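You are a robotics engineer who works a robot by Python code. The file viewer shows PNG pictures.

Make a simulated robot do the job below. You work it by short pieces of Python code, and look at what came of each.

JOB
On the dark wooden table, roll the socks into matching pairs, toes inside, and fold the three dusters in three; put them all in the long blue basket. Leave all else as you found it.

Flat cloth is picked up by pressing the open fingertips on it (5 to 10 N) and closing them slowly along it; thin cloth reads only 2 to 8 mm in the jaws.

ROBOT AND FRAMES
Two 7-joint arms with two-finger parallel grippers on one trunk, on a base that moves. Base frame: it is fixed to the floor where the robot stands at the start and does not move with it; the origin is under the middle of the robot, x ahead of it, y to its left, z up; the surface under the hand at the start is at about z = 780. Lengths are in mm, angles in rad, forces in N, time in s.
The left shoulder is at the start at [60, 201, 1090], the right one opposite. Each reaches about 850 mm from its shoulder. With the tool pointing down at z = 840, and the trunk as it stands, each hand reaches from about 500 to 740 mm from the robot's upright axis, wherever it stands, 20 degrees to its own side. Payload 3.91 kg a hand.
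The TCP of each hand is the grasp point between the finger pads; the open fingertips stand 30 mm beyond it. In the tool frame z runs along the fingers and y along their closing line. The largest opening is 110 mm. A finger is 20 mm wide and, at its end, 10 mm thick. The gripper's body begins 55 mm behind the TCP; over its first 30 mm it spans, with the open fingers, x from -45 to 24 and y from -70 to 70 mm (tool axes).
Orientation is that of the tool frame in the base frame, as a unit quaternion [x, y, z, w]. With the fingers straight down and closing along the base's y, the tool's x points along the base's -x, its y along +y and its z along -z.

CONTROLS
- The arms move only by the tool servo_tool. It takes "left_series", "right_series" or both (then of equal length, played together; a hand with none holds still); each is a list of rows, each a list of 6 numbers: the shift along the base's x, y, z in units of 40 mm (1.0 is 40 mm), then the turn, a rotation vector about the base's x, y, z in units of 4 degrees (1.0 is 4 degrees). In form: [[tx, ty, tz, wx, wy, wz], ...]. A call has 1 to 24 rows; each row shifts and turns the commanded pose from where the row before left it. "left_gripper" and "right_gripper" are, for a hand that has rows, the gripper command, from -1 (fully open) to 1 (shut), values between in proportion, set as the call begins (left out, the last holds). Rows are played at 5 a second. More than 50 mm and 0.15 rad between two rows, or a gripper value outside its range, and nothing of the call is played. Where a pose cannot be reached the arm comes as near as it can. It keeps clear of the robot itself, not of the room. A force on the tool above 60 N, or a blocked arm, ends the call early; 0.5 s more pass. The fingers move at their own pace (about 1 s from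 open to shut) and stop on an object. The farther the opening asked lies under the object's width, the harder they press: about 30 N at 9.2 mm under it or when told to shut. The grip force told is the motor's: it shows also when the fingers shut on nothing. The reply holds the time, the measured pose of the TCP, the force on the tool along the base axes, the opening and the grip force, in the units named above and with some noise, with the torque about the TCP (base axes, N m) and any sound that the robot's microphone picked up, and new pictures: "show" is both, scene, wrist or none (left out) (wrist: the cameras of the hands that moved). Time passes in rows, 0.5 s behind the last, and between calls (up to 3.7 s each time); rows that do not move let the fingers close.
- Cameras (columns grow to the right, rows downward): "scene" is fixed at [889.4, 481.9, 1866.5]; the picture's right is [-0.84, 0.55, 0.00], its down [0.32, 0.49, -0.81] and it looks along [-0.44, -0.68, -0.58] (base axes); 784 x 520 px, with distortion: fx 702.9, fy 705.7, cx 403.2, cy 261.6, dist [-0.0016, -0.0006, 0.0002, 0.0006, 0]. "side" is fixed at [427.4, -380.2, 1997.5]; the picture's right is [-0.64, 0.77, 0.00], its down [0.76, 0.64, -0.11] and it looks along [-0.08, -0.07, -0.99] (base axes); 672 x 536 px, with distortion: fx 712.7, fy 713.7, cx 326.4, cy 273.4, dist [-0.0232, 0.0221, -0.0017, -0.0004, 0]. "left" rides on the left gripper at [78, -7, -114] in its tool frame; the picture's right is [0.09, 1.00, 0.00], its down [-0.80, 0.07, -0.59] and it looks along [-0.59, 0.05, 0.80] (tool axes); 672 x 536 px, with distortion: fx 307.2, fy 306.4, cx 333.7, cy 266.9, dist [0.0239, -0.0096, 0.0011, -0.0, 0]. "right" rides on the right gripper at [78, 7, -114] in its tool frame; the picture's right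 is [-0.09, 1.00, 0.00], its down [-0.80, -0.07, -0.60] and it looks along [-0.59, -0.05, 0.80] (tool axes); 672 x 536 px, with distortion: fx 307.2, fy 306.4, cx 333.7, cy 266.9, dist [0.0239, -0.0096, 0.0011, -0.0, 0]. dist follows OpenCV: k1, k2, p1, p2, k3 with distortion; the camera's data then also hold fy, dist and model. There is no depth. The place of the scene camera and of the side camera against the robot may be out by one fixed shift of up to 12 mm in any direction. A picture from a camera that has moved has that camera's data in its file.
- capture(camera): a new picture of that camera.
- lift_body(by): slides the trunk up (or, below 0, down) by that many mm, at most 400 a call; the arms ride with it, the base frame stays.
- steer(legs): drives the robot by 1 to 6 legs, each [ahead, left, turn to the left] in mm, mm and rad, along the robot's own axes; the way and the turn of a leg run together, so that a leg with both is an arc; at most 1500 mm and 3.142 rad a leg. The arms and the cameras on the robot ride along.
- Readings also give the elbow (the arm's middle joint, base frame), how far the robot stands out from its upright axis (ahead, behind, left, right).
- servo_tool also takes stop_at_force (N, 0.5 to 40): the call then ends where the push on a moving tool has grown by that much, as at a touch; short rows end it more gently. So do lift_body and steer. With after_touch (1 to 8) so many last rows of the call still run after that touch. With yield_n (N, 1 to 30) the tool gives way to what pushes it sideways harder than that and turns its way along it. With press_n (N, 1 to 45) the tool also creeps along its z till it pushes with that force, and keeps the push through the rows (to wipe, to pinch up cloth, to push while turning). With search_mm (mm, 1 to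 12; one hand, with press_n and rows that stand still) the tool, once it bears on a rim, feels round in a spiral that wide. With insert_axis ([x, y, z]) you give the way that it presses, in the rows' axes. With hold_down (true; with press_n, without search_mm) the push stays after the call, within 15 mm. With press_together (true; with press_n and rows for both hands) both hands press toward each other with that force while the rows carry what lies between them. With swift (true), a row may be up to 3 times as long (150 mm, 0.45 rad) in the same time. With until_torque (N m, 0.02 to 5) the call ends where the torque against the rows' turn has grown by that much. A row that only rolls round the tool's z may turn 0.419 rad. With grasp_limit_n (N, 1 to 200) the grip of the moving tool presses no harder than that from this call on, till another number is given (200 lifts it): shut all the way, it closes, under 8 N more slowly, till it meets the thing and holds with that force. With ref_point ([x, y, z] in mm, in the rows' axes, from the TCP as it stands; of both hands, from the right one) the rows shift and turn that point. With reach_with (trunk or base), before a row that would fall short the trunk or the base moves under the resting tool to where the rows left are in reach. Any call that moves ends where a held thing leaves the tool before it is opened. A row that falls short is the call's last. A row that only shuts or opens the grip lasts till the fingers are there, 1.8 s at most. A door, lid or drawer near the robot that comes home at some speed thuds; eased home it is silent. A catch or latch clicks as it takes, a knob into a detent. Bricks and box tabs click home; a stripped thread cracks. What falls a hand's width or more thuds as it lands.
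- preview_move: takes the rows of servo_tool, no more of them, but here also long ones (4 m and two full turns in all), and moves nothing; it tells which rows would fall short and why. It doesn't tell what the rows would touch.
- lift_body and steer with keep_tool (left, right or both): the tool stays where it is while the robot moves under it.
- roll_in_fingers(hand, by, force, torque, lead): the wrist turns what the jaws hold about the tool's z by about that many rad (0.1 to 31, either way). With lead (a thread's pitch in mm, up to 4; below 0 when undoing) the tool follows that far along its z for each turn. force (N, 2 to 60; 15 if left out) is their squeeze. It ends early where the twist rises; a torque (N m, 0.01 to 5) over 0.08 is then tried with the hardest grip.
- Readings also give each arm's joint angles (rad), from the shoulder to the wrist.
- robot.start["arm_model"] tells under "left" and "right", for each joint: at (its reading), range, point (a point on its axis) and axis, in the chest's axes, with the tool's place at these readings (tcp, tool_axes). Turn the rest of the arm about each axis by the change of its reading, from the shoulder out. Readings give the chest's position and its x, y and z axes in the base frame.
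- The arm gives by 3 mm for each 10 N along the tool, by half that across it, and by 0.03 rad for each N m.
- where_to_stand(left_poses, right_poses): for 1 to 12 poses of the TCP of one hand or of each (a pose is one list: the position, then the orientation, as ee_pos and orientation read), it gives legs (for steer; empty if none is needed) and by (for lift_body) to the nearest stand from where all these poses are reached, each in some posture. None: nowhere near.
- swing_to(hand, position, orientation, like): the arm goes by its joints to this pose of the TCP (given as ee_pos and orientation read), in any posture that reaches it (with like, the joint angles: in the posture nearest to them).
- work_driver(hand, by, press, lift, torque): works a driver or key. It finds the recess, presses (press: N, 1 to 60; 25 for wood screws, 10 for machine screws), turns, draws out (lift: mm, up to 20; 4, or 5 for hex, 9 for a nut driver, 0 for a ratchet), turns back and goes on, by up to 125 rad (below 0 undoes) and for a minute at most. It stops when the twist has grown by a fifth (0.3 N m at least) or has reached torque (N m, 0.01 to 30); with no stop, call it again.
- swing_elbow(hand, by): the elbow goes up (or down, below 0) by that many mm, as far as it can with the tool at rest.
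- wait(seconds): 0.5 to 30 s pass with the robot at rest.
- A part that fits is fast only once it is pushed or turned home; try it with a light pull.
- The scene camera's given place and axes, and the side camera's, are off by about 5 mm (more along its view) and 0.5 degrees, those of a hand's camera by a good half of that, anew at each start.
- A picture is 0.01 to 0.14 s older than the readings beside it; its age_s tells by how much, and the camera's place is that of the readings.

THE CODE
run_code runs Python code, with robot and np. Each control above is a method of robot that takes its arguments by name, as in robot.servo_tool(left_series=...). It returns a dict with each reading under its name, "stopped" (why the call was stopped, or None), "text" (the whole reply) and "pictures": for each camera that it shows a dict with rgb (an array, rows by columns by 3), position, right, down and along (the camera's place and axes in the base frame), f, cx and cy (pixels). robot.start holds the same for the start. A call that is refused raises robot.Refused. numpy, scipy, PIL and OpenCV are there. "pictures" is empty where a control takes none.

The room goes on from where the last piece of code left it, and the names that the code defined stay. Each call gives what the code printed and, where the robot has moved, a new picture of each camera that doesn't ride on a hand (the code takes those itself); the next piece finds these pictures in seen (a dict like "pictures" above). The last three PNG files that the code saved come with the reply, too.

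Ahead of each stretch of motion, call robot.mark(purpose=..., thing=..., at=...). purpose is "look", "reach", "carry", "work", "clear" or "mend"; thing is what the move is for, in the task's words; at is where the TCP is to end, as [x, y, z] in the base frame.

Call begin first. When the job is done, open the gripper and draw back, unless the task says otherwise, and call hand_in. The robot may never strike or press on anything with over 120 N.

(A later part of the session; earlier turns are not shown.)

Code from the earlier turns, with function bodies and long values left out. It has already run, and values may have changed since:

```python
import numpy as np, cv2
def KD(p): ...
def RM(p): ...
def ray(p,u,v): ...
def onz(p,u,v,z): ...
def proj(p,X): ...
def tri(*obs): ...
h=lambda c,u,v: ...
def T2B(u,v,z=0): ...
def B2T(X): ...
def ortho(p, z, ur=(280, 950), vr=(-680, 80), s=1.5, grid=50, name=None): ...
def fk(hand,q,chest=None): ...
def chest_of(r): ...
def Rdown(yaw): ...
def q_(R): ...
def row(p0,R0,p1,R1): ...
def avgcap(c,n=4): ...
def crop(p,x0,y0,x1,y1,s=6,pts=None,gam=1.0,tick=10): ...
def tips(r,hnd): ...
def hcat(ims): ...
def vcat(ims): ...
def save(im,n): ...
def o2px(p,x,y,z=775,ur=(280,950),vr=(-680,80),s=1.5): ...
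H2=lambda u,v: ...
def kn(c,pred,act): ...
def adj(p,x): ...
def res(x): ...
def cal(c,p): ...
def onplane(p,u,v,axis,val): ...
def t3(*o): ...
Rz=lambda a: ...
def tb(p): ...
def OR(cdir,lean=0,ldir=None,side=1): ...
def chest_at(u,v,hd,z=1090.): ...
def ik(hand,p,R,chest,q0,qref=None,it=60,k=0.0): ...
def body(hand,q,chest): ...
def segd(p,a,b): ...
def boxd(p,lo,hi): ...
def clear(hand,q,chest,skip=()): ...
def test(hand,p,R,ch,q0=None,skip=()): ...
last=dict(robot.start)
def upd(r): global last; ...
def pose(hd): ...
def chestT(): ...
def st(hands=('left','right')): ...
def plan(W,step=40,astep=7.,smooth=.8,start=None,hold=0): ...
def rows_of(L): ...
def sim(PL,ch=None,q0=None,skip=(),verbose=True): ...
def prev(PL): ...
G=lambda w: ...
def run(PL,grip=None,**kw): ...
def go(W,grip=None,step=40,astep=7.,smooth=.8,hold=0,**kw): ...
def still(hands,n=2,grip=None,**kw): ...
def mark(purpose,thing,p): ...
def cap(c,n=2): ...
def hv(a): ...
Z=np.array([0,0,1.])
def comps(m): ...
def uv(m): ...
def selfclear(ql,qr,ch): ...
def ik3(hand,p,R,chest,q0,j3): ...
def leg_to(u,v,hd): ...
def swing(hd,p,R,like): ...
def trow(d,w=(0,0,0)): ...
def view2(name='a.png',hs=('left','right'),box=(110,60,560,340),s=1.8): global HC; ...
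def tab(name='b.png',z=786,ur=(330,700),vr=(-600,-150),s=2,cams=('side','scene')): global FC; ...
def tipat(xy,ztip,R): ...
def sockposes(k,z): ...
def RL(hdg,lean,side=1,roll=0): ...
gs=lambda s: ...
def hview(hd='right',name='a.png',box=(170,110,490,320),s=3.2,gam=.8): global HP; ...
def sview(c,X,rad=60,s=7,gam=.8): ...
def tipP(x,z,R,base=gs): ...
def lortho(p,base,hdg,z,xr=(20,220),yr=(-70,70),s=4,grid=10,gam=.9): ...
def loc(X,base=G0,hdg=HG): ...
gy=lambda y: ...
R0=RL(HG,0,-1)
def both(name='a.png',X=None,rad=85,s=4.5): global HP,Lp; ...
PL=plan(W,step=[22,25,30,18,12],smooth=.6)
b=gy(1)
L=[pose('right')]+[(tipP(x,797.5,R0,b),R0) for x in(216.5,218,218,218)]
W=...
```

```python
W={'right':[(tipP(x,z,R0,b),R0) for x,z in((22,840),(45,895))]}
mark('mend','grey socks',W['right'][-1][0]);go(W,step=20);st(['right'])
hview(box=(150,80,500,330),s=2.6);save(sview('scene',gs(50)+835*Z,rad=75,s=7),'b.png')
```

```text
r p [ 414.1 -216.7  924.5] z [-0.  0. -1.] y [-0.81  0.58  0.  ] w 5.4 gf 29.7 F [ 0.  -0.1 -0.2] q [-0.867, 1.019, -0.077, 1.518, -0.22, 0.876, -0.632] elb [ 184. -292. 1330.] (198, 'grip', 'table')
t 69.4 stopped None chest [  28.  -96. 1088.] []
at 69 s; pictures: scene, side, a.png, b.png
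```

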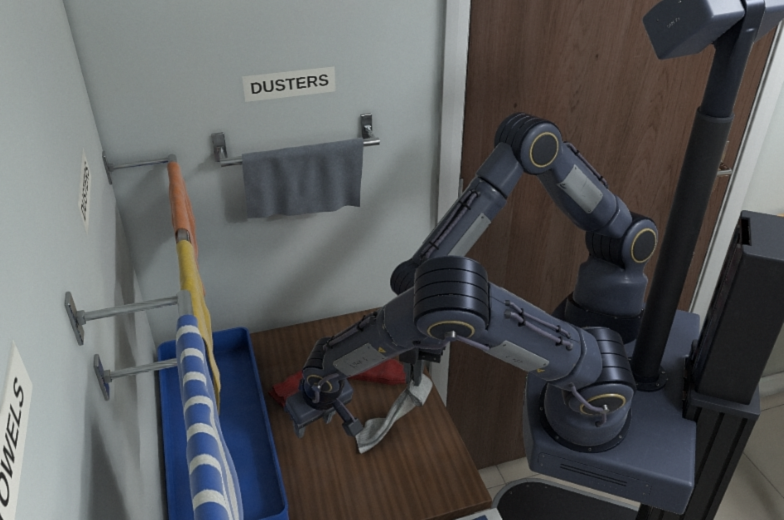

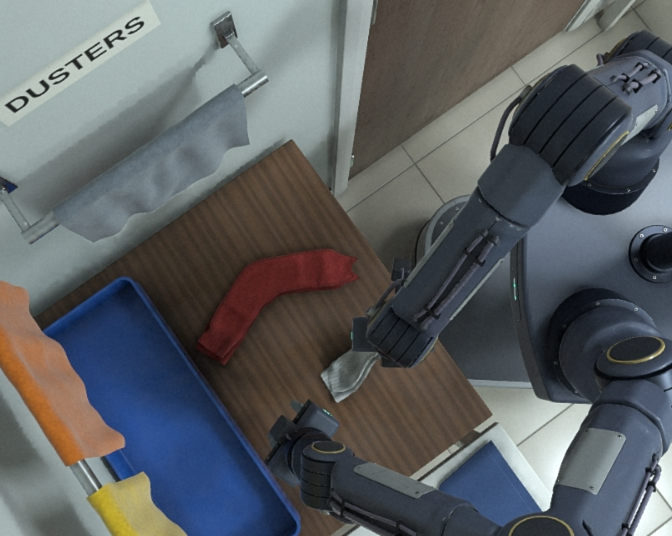

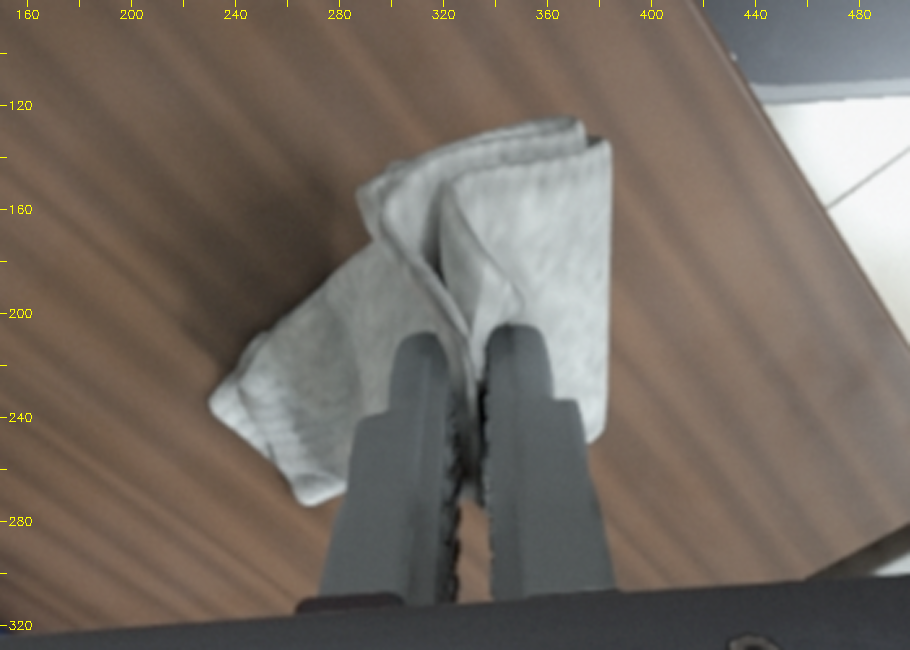

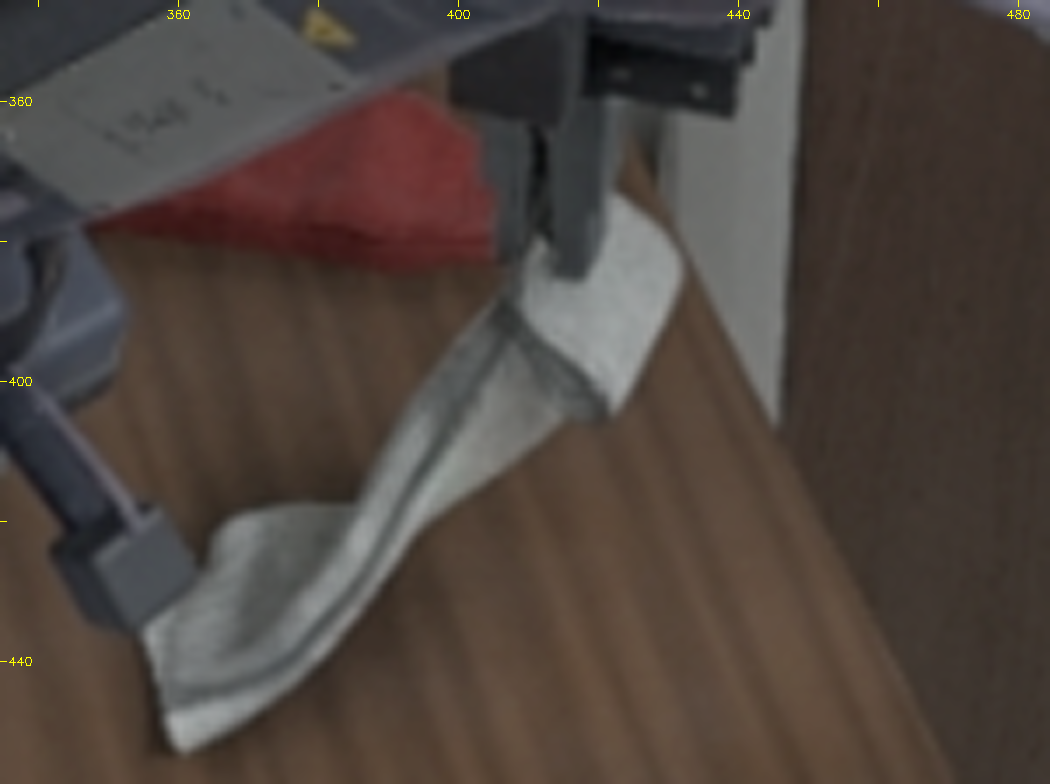

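```python
G1_=np.array([402.,-240,0]);H1=-32.
b1=lambda s:G1_+s*hv(H1)
W={'right':[(tipP(x,z,RL(H1,l,-1),b1),RL(H1,l,-1)) for x,z,l in((5,850,0),(-4,815,-5),(4,804,-22),(12,800,-35))]}
PL=plan(W,step=16,astep=6);sim(PL)
if prev(PL):
    mark('mend','grey socks',W['right'][-1][0]);run(PL);st(['right'])
    hview(box=(120,80,470,330),s=2.6);save(sview('scene',b1(40)+790*Z,rad=75,s=7),'b.png')
```

```text
sim right 13 rows err 0 limit margin 0.54 clear (58, 'grip', 'table', 13) q [-0.5   1.5   0.09  0.9  -0.08  1.47 -0.99] elb [ 271. -359. 1167.]
preview: every row is in reach
r p [ 426.3 -257.2  824.8] z [-0.48  0.31 -0.82] y [-0.7   0.44  0.57] w 5.3 gf 30.4 F [0.1 0.2 1. ] q [-0.501, 1.491, 0.082, 0.916, -0.077, 1.454, -0.991] elb [ 268. -362. 1171.] (59, 'grip', 'table')
t 72.3 stopped None chest [  28.  -96. 1090.] []
at 73 s; pictures: scene, side, a.png, b.png
```

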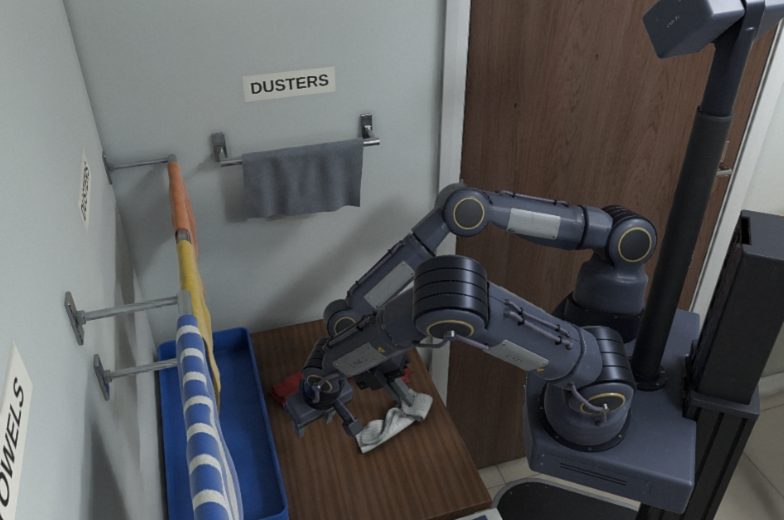

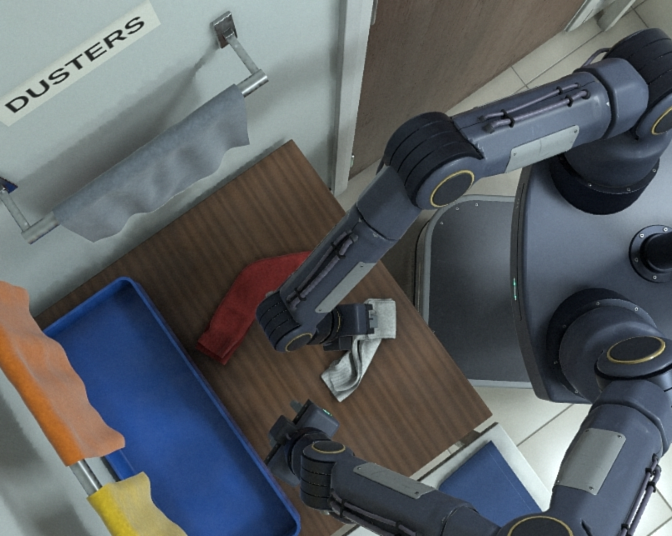

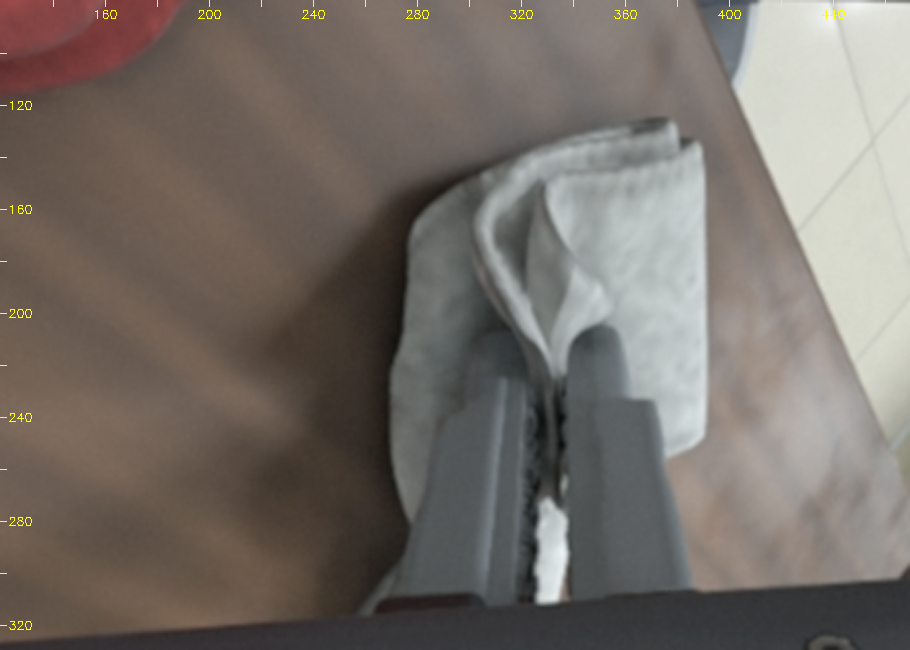

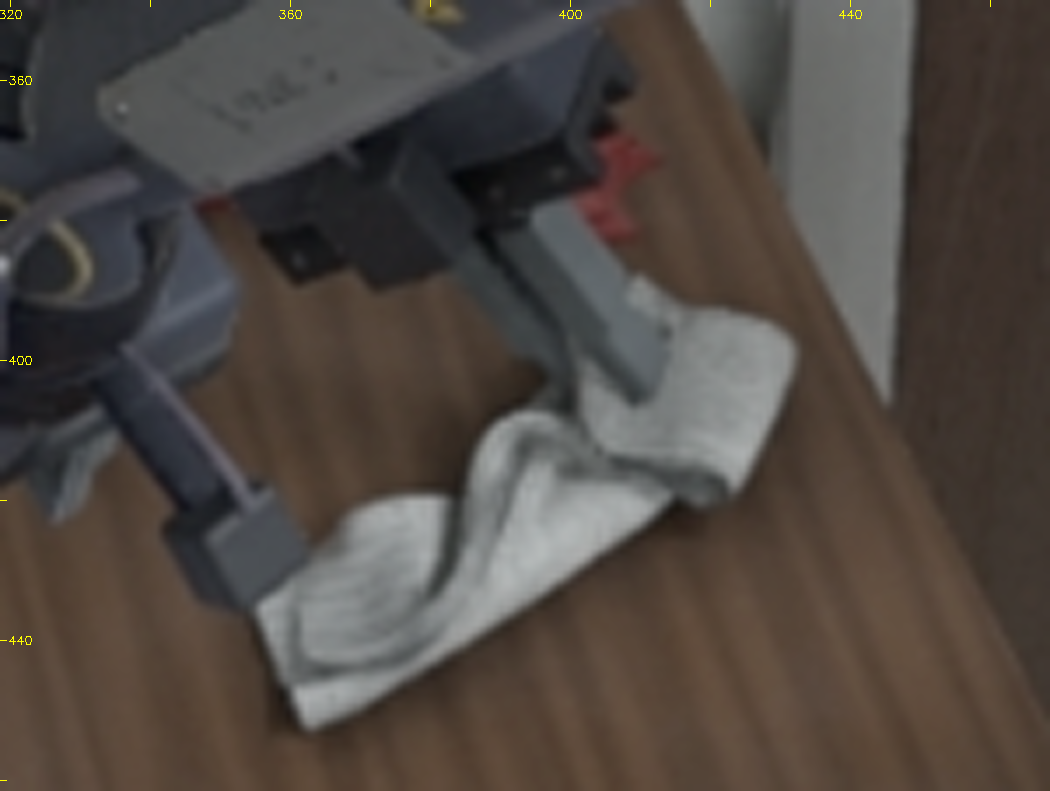

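```python
Rr=RL(-25,8,-1);Rl=RL(20,-18,1,20)
W={'right':[(tipP(5,830,RL(H1,-15,-1),b1),RL(H1,-15,-1)),(np.array([392,-222,858.])-30*Rr[:,2],Rr)],'left':[(pose('left')[0]+[-20,0,-10],None),(tipat((522,-182),820,Rl),Rl)]}
PL=plan(W,step=20,astep=6);q=sim(PL);print(selfclear(q['left'],q['right'],chestT()))
if prev(PL):
    mark('mend','grey socks',W['left'][-1][0]);run(PL,{'left':6});st()
    view2(box=(40,40,560,340),s=1.5);save(sview('scene',b1(60)+800*Z,rad=75,s=7),'b.png')
    save(ortho(Lp:=HC['left'],788,(420,600),(-260,-100),4,20),'c.png')
```

```text
sim right 9 rows err 0 limit margin 0.55 clear (58, 'grip', 'table', 0) q [-0.94  1.02 -0.14  1.74 -0.36  0.57 -0.65] elb [ 181. -271. 1337.]
sim left 9 rows err 0 limit margin 0.76 clear (101, 'grip', 'basket', 5) q [ 0.68  0.73  0.36  1.9  -0.22  0.47 -0.75] elb [ 473.   91. 1278.]
(71, 'grip', 'grip')
preview: every row is in reach
l p [ 526.8 -170.   849.9] z [-0.15 -0.42 -0.9 ] y [ 0.9   0.32 -0.3 ] w 6.5 gf 0.0 F [ 0.2 -0.  -0.2] q [0.674, 0.723, 0.358, 1.901, -0.218, 0.464, -0.747] elb [ 470.   88. 1280.] (102, 'grip', 'table')
r p [ 388.1 -219.9  886.9] z [ 0.12 -0.06 -0.99] y [-0.9   0.42 -0.14] w 4.9 gf 30.4 F [ 0.2 -0.4 -0.3] q [-0.937, 1.019, -0.133, 1.733, -0.368, 0.578, -0.642] elb [ 179. -273. 1336.] (154, 'grip', 'table')
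t 79.4 stopped None chest [  28.  -96. 1090.] []
at 80 s; pictures: scene, side, a.png, b.png, c.png
```

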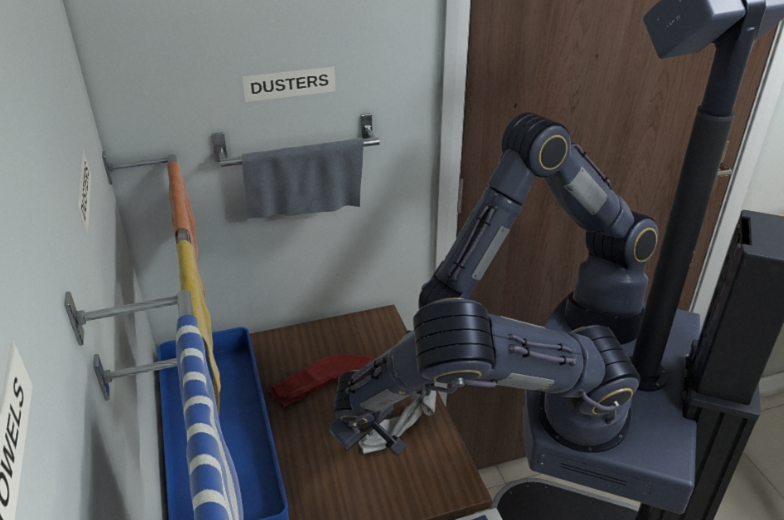

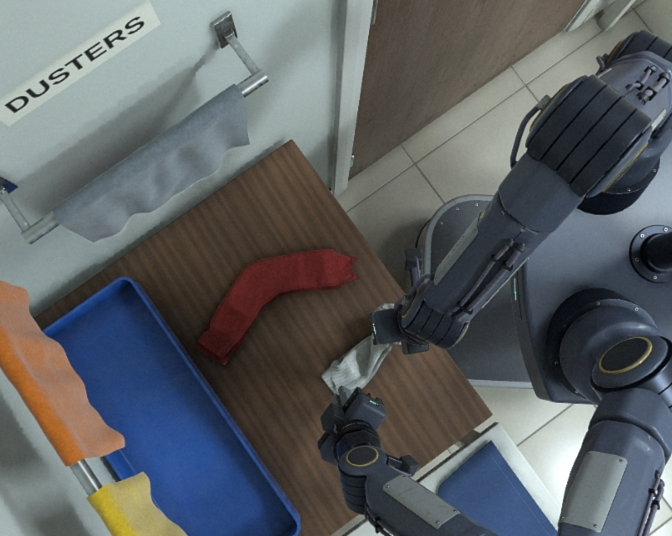

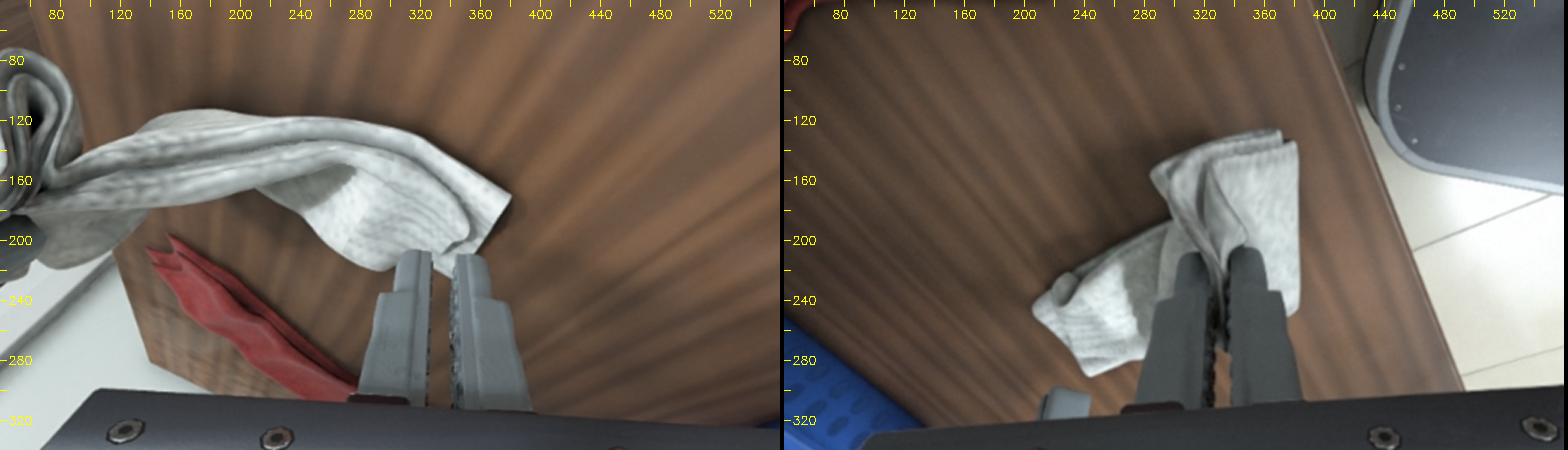

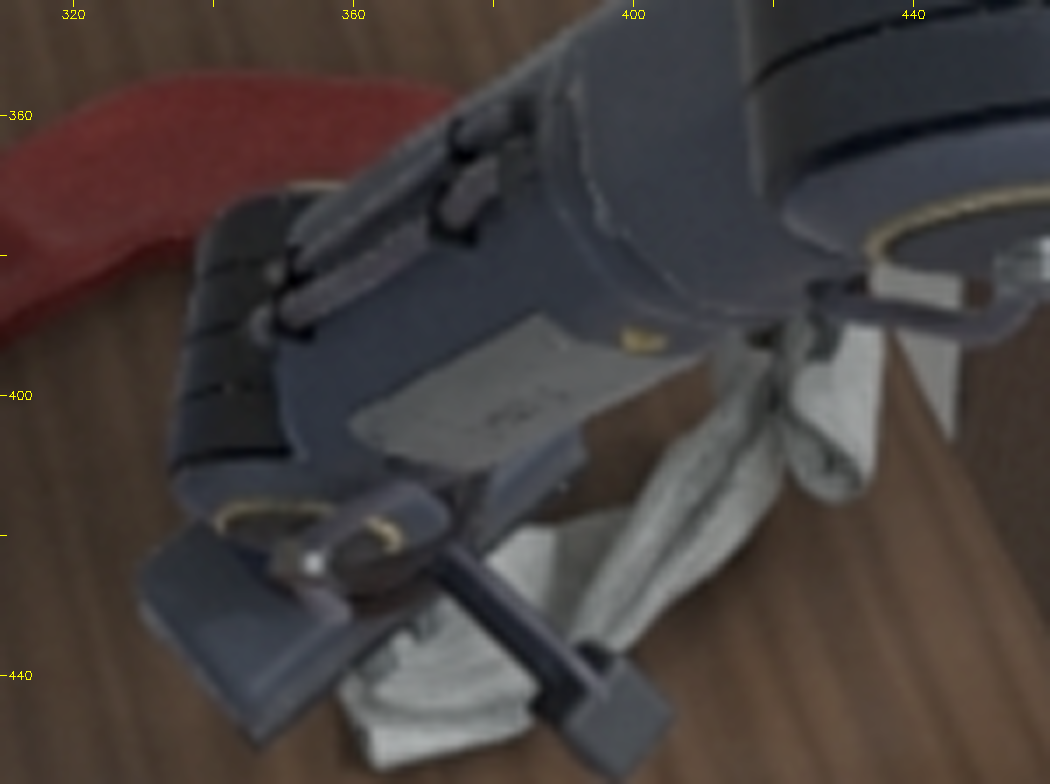

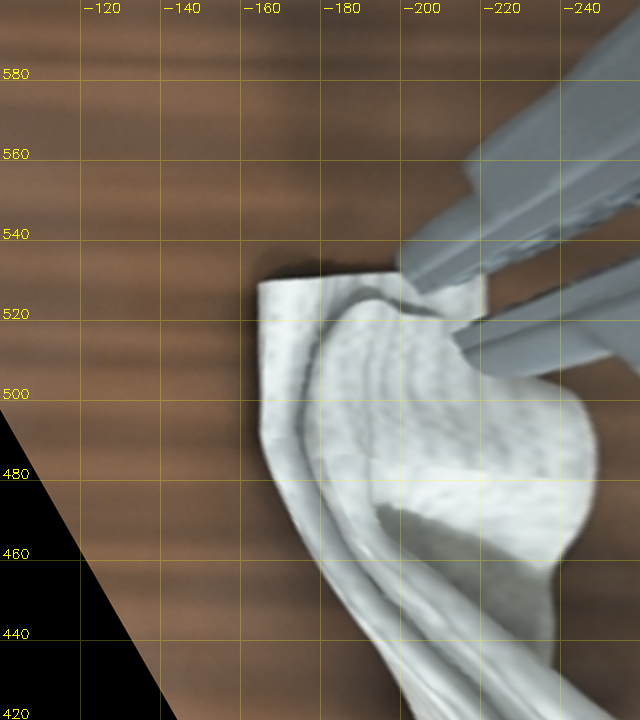

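```python
Lp=cap('left',6);save(crop(Lp,0,40,200,260,5.5,gam=.9,tick=10),'a.png');save(crop(Lp,180,90,400,240,5.5,gam=1.6,tick=10),'b.png')
HP=cap('right',6);save(crop(HP,190,110,400,310,5,gam=1.1,tick=10),'c.png')
```

```text
at 80 s; pictures: a.png, b.png, c.png
```

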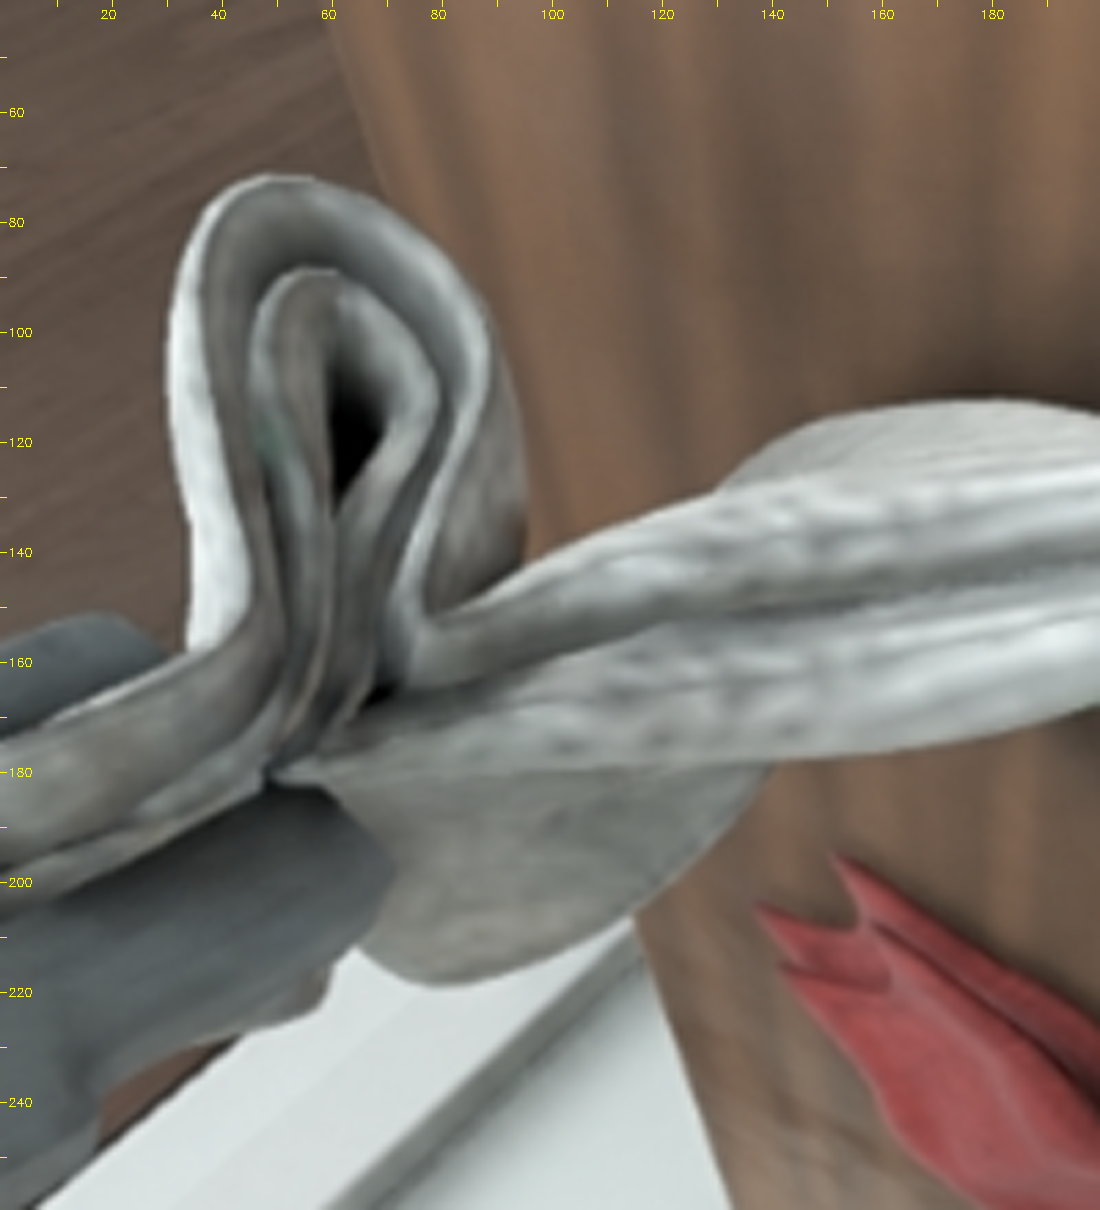

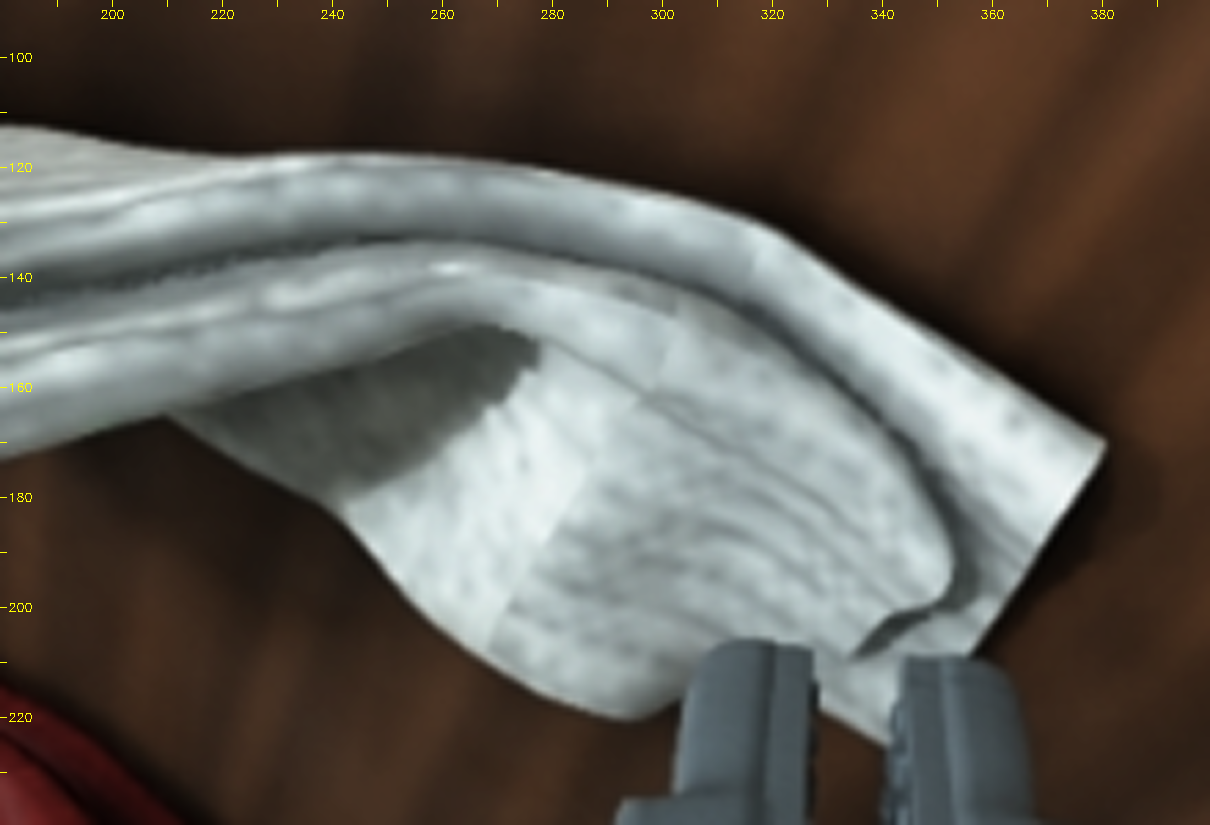

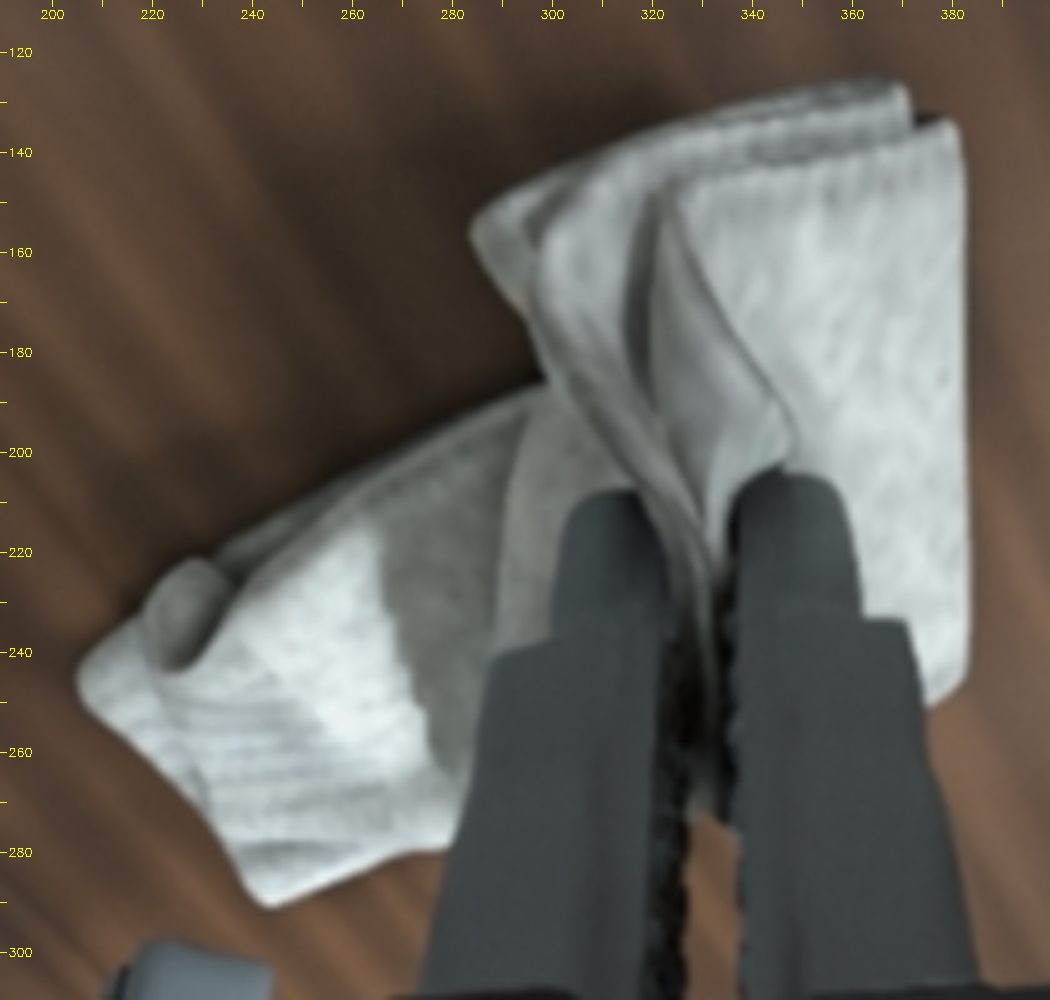

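```python
Rl=pose('left')[1]
mark('mend','grey socks',tipat((511,-197),785,Rl))
go({'left':[(tipat((511,-196),795,Rl),Rl)]},step=15);still(['left'],5,press_n=3.5);st(['left'])
pl,Rl=pose('left');zl=pl[2]-.8
Ra=RL(-36,0,-1);tp=lambda u,v,z,R:(np.array([u,v,z])-30*R[:,2],R)
off=pl-np.array([511,-197,0]);off[2]=0
lp=lambda u,v,a:(np.array([u,v,zl])+Rz(a)@off,Rz(a)@Rl)
W={'left':[lp(545,-220,3),lp(572,-250,6),lp(588,-228,10),lp(598,-200,12)],'right':[tp(418,-240,858,Ra),tp(444,-266,856,Ra),tp(448,-246,825,Ra),tp(455,-218,802,Ra)]}
PL=plan(W,step=16);q=sim(PL);print([selfclear(*[sim({h_:PL[h_][:i+1]},verbose=False)[h_] for h_ in('left','right')],chestT())[0] for i in range(0,len(PL['left']),3)])
if prev(PL):
    mark('mend','grey socks',W['right'][-1][0]);run(PL);st()
    view2(box=(0,40,520,340),s=1.5);save(sview('scene',[520,-220,790],rad=75,s=7),'b.png')
```

```text
l p [ 514.5 -185.1  820.9] z [-0.15 -0.42 -0.9 ] y [ 0.9   0.32 -0.3 ] w 6.5 gf 0.1 F [-0.   0.1  0. ] q [0.621, 0.805, 0.312, 1.904, -0.241, 0.37, -0.717] elb [ 485.   71. 1261.] (73, 'grip', 'table')
t 82.3 stopped None chest [  28.  -96. 1090.] []
sim left 12 rows err 0 limit margin 0.75 clear (39, 'grip', 'basket', 12) q [ 0.62  0.87  0.29  1.66 -0.17  0.46 -0.64] elb [ 498.   67. 1243.]
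sim right 12 rows err 0 limit margin 0.77 clear (105, 'grip', 'table', 12) q [-0.8   1.29 -0.08  1.32 -0.24  0.79 -0.65] elb [ 244. -282. 1257.]
[63, 59, 54, 53, 52]
preview: every row is in reach
l p [ 598.9 -188.1  819.6] z [-0.07 -0.44 -0.89] y [ 0.81  0.5  -0.31] w 6.5 gf 0.1 F [-0.1  0.2 -0.1] q [0.632, 0.866, 0.3, 1.662, -0.168, 0.463, -0.648] elb [ 495.   68. 1243.] (39, 'grip', 'basket')
r p [ 454.9 -217.7  832.4] z [ 0.   -0.01 -1.  ] y [-0.81  0.59 -0.01] w 4.9 gf 30.6 F [ 0.3 -0.2  0.7] q [-0.819, 1.288, -0.098, 1.33, -0.227, 0.78, -0.651] elb [ 239. -279. 1259.] (106, 'grip', 'table')
t 85.7 stopped None chest [  28.  -96. 1089.] []
at 86 s; pictures: scene, side, a.png, b.png
```

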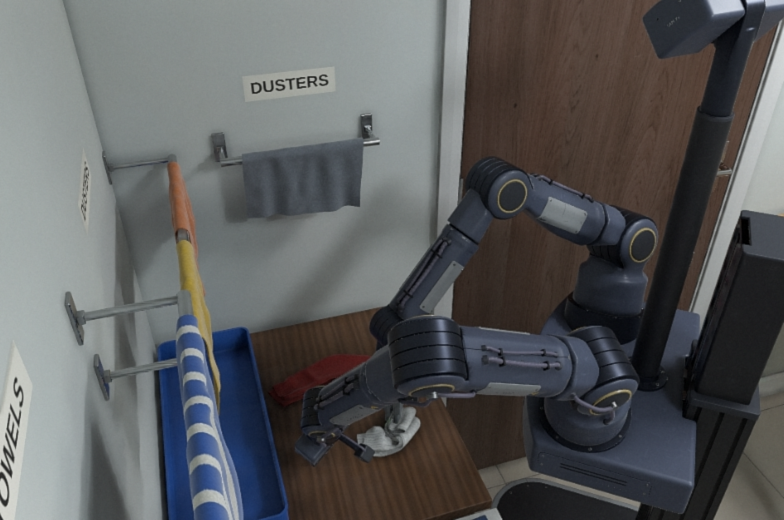

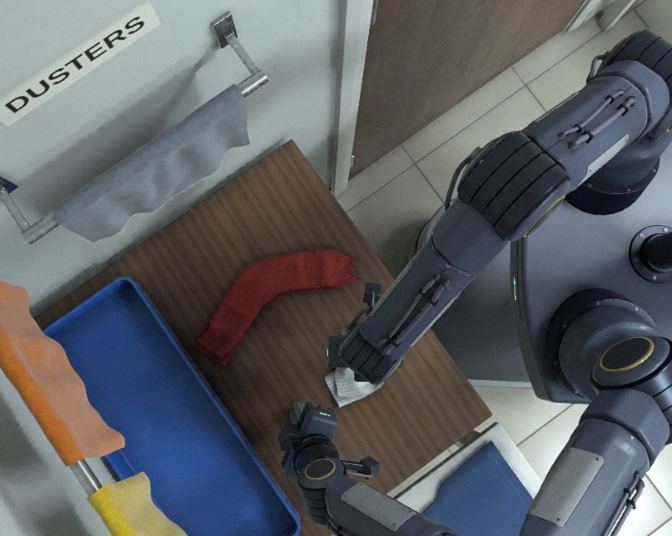

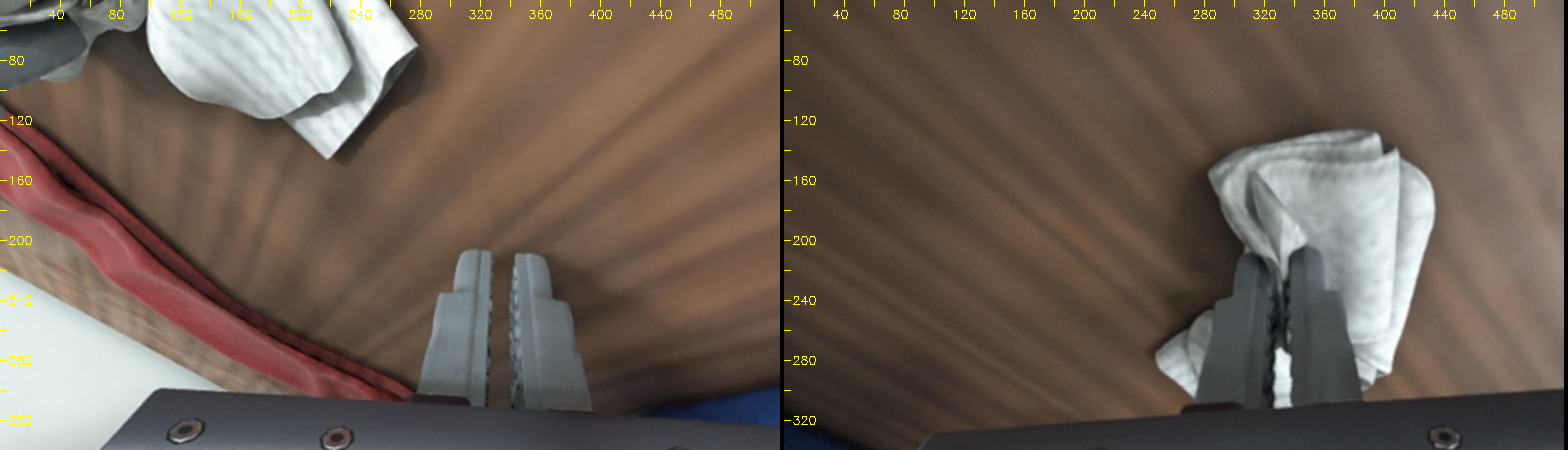

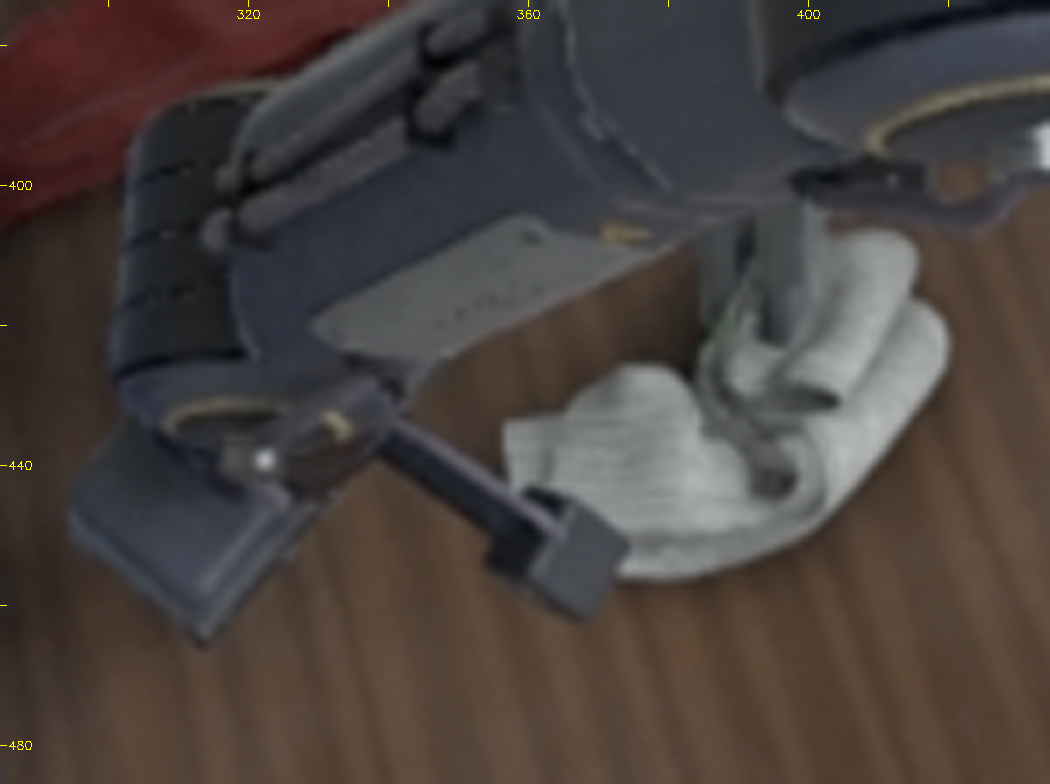

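```python
Rl=RL(8,-18,1,20)
W={'right':[tp(440,-218,850,Ra),tp(395,-218,858,Ra)],'left':[(pose('left')[0]+[-10,0,15],None),(tipat((520,-184),815,Rl),Rl)]}
PL=plan(W,step=20,astep=6);q=sim(PL);print(selfclear(q['left'],q['right'],chestT()))
if prev(PL):
    mark('mend','grey socks',W['left'][-1][0]);run(PL);st()
    view2(box=(0,40,520,340),s=1.5)
    save(ortho(HC['left'],790,(420,600),(-260,-100),4,20),'c.png')
```

```text
sim right 9 rows err 0 limit margin 0.77 clear (105, 'grip', 'table', 0) q [-0.87  1.06 -0.1   1.61 -0.22  0.74 -0.62] elb [ 195. -286. 1323.]
sim left 9 rows err 0 limit margin 0.84 clear (39, 'grip', 'basket', 0) q [ 0.68  0.78  0.39  1.82 -0.27  0.6  -0.88] elb [ 483.   87. 1264.]
(64, 'grip', 'grip')
preview: every row is in reach
l p [ 527.2 -173.   845.4] z [-0.24 -0.38 -0.9 ] y [ 0.94  0.14 -0.31] w 6.5 gf 0.1 F [ 0.1 -0.1 -0.4] q [0.675, 0.773, 0.389, 1.819, -0.267, 0.604, -0.883] elb [ 479.   86. 1266.] (97, 'grip', 'table')
r p [ 395.1 -218.1  888. ] z [-0. -0. -1.] y [-0.81  0.59  0.  ] w 4.9 gf 30.4 F [-0.1  0.2 -0.2] q [-0.869, 1.058, -0.096, 1.607, -0.232, 0.752, -0.609] elb [ 193. -287. 1323.] (161, 'grip', 'table')
t 89.2 stopped None chest [  28.  -96. 1089.] []
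at 89 s; pictures: scene, side, a.png, c.png
```

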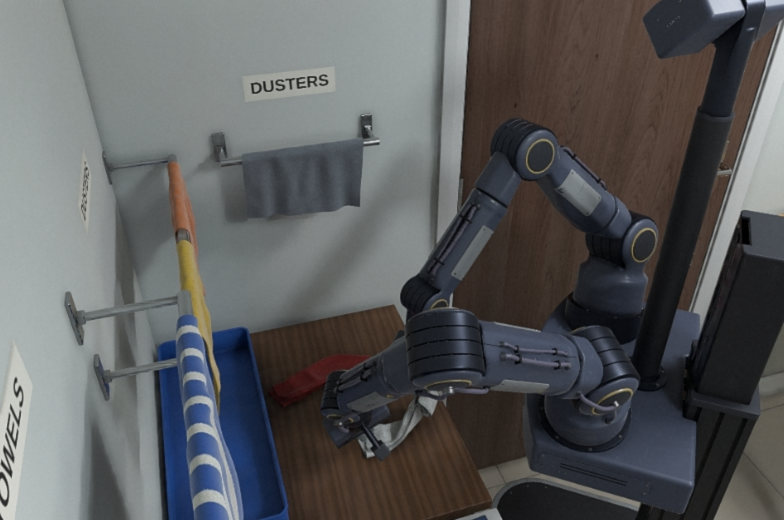

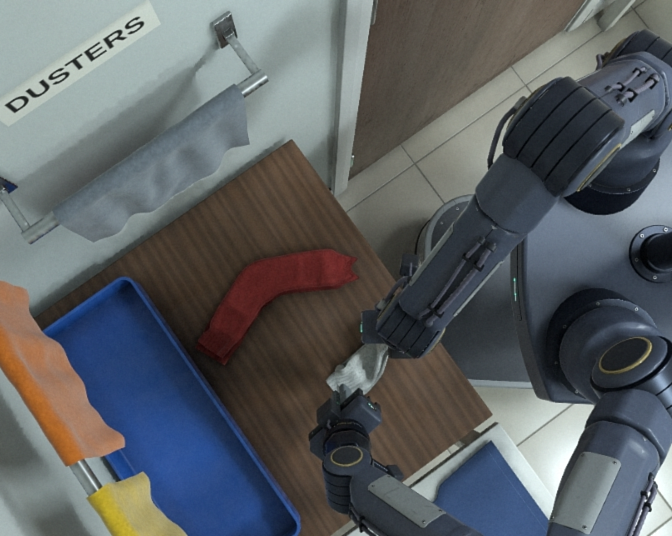

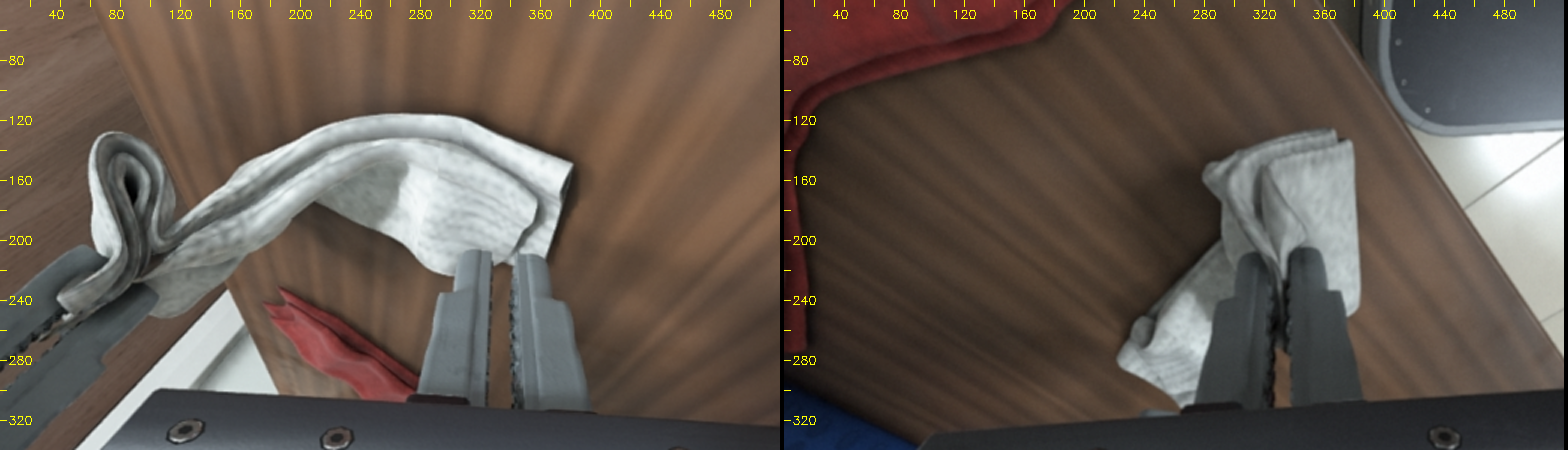

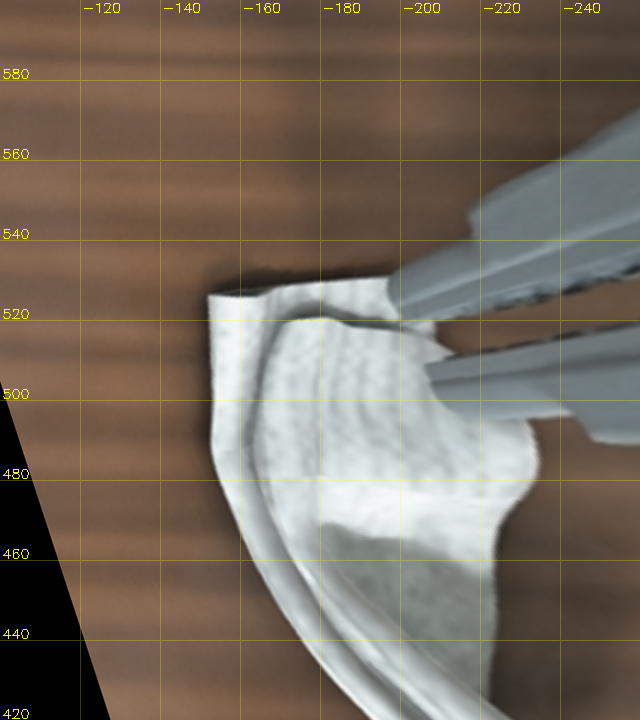

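```python
Rl=pose('left')[1]
mark('mend','grey socks',tipat((499,-190),786,Rl))
go({'left':[(tipat((500,-189),797,Rl),Rl)]},step=18)
r=upd(robot.servo_tool(left_series=[trow(-3*Z)]*6,stop_at_force=3.5));st(['left'])
r=upd(robot.wait(seconds=.5));print(B2T(r['left_contact_force']),pose('left')[0])
view2(box=(0,40,520,340),s=1.5)
```

```text
l p [ 507.4 -177.4  817.8] z [-0.24 -0.38 -0.9 ] y [ 0.94  0.14 -0.31] w 6.3 gf 0.1 F [-0.  -0.3  1.2] q [0.654, 0.829, 0.353, 1.864, -0.293, 0.497, -0.866] elb [ 490.   76. 1252.] (70, 'grip', 'table')
t 92.0 stopped stopped in row 5 (left hand): the force on the tool changed by as much as was asked; the commanded pose now lies on the row's line, as far along as the tool got chest [  28.  -96. 1089.] []
[-0.11851553 -0.34052029  1.3       ] [ 507.28509617 -177.43776713  817.9       ]
at 93 s; pictures: scene, side, a.png
```

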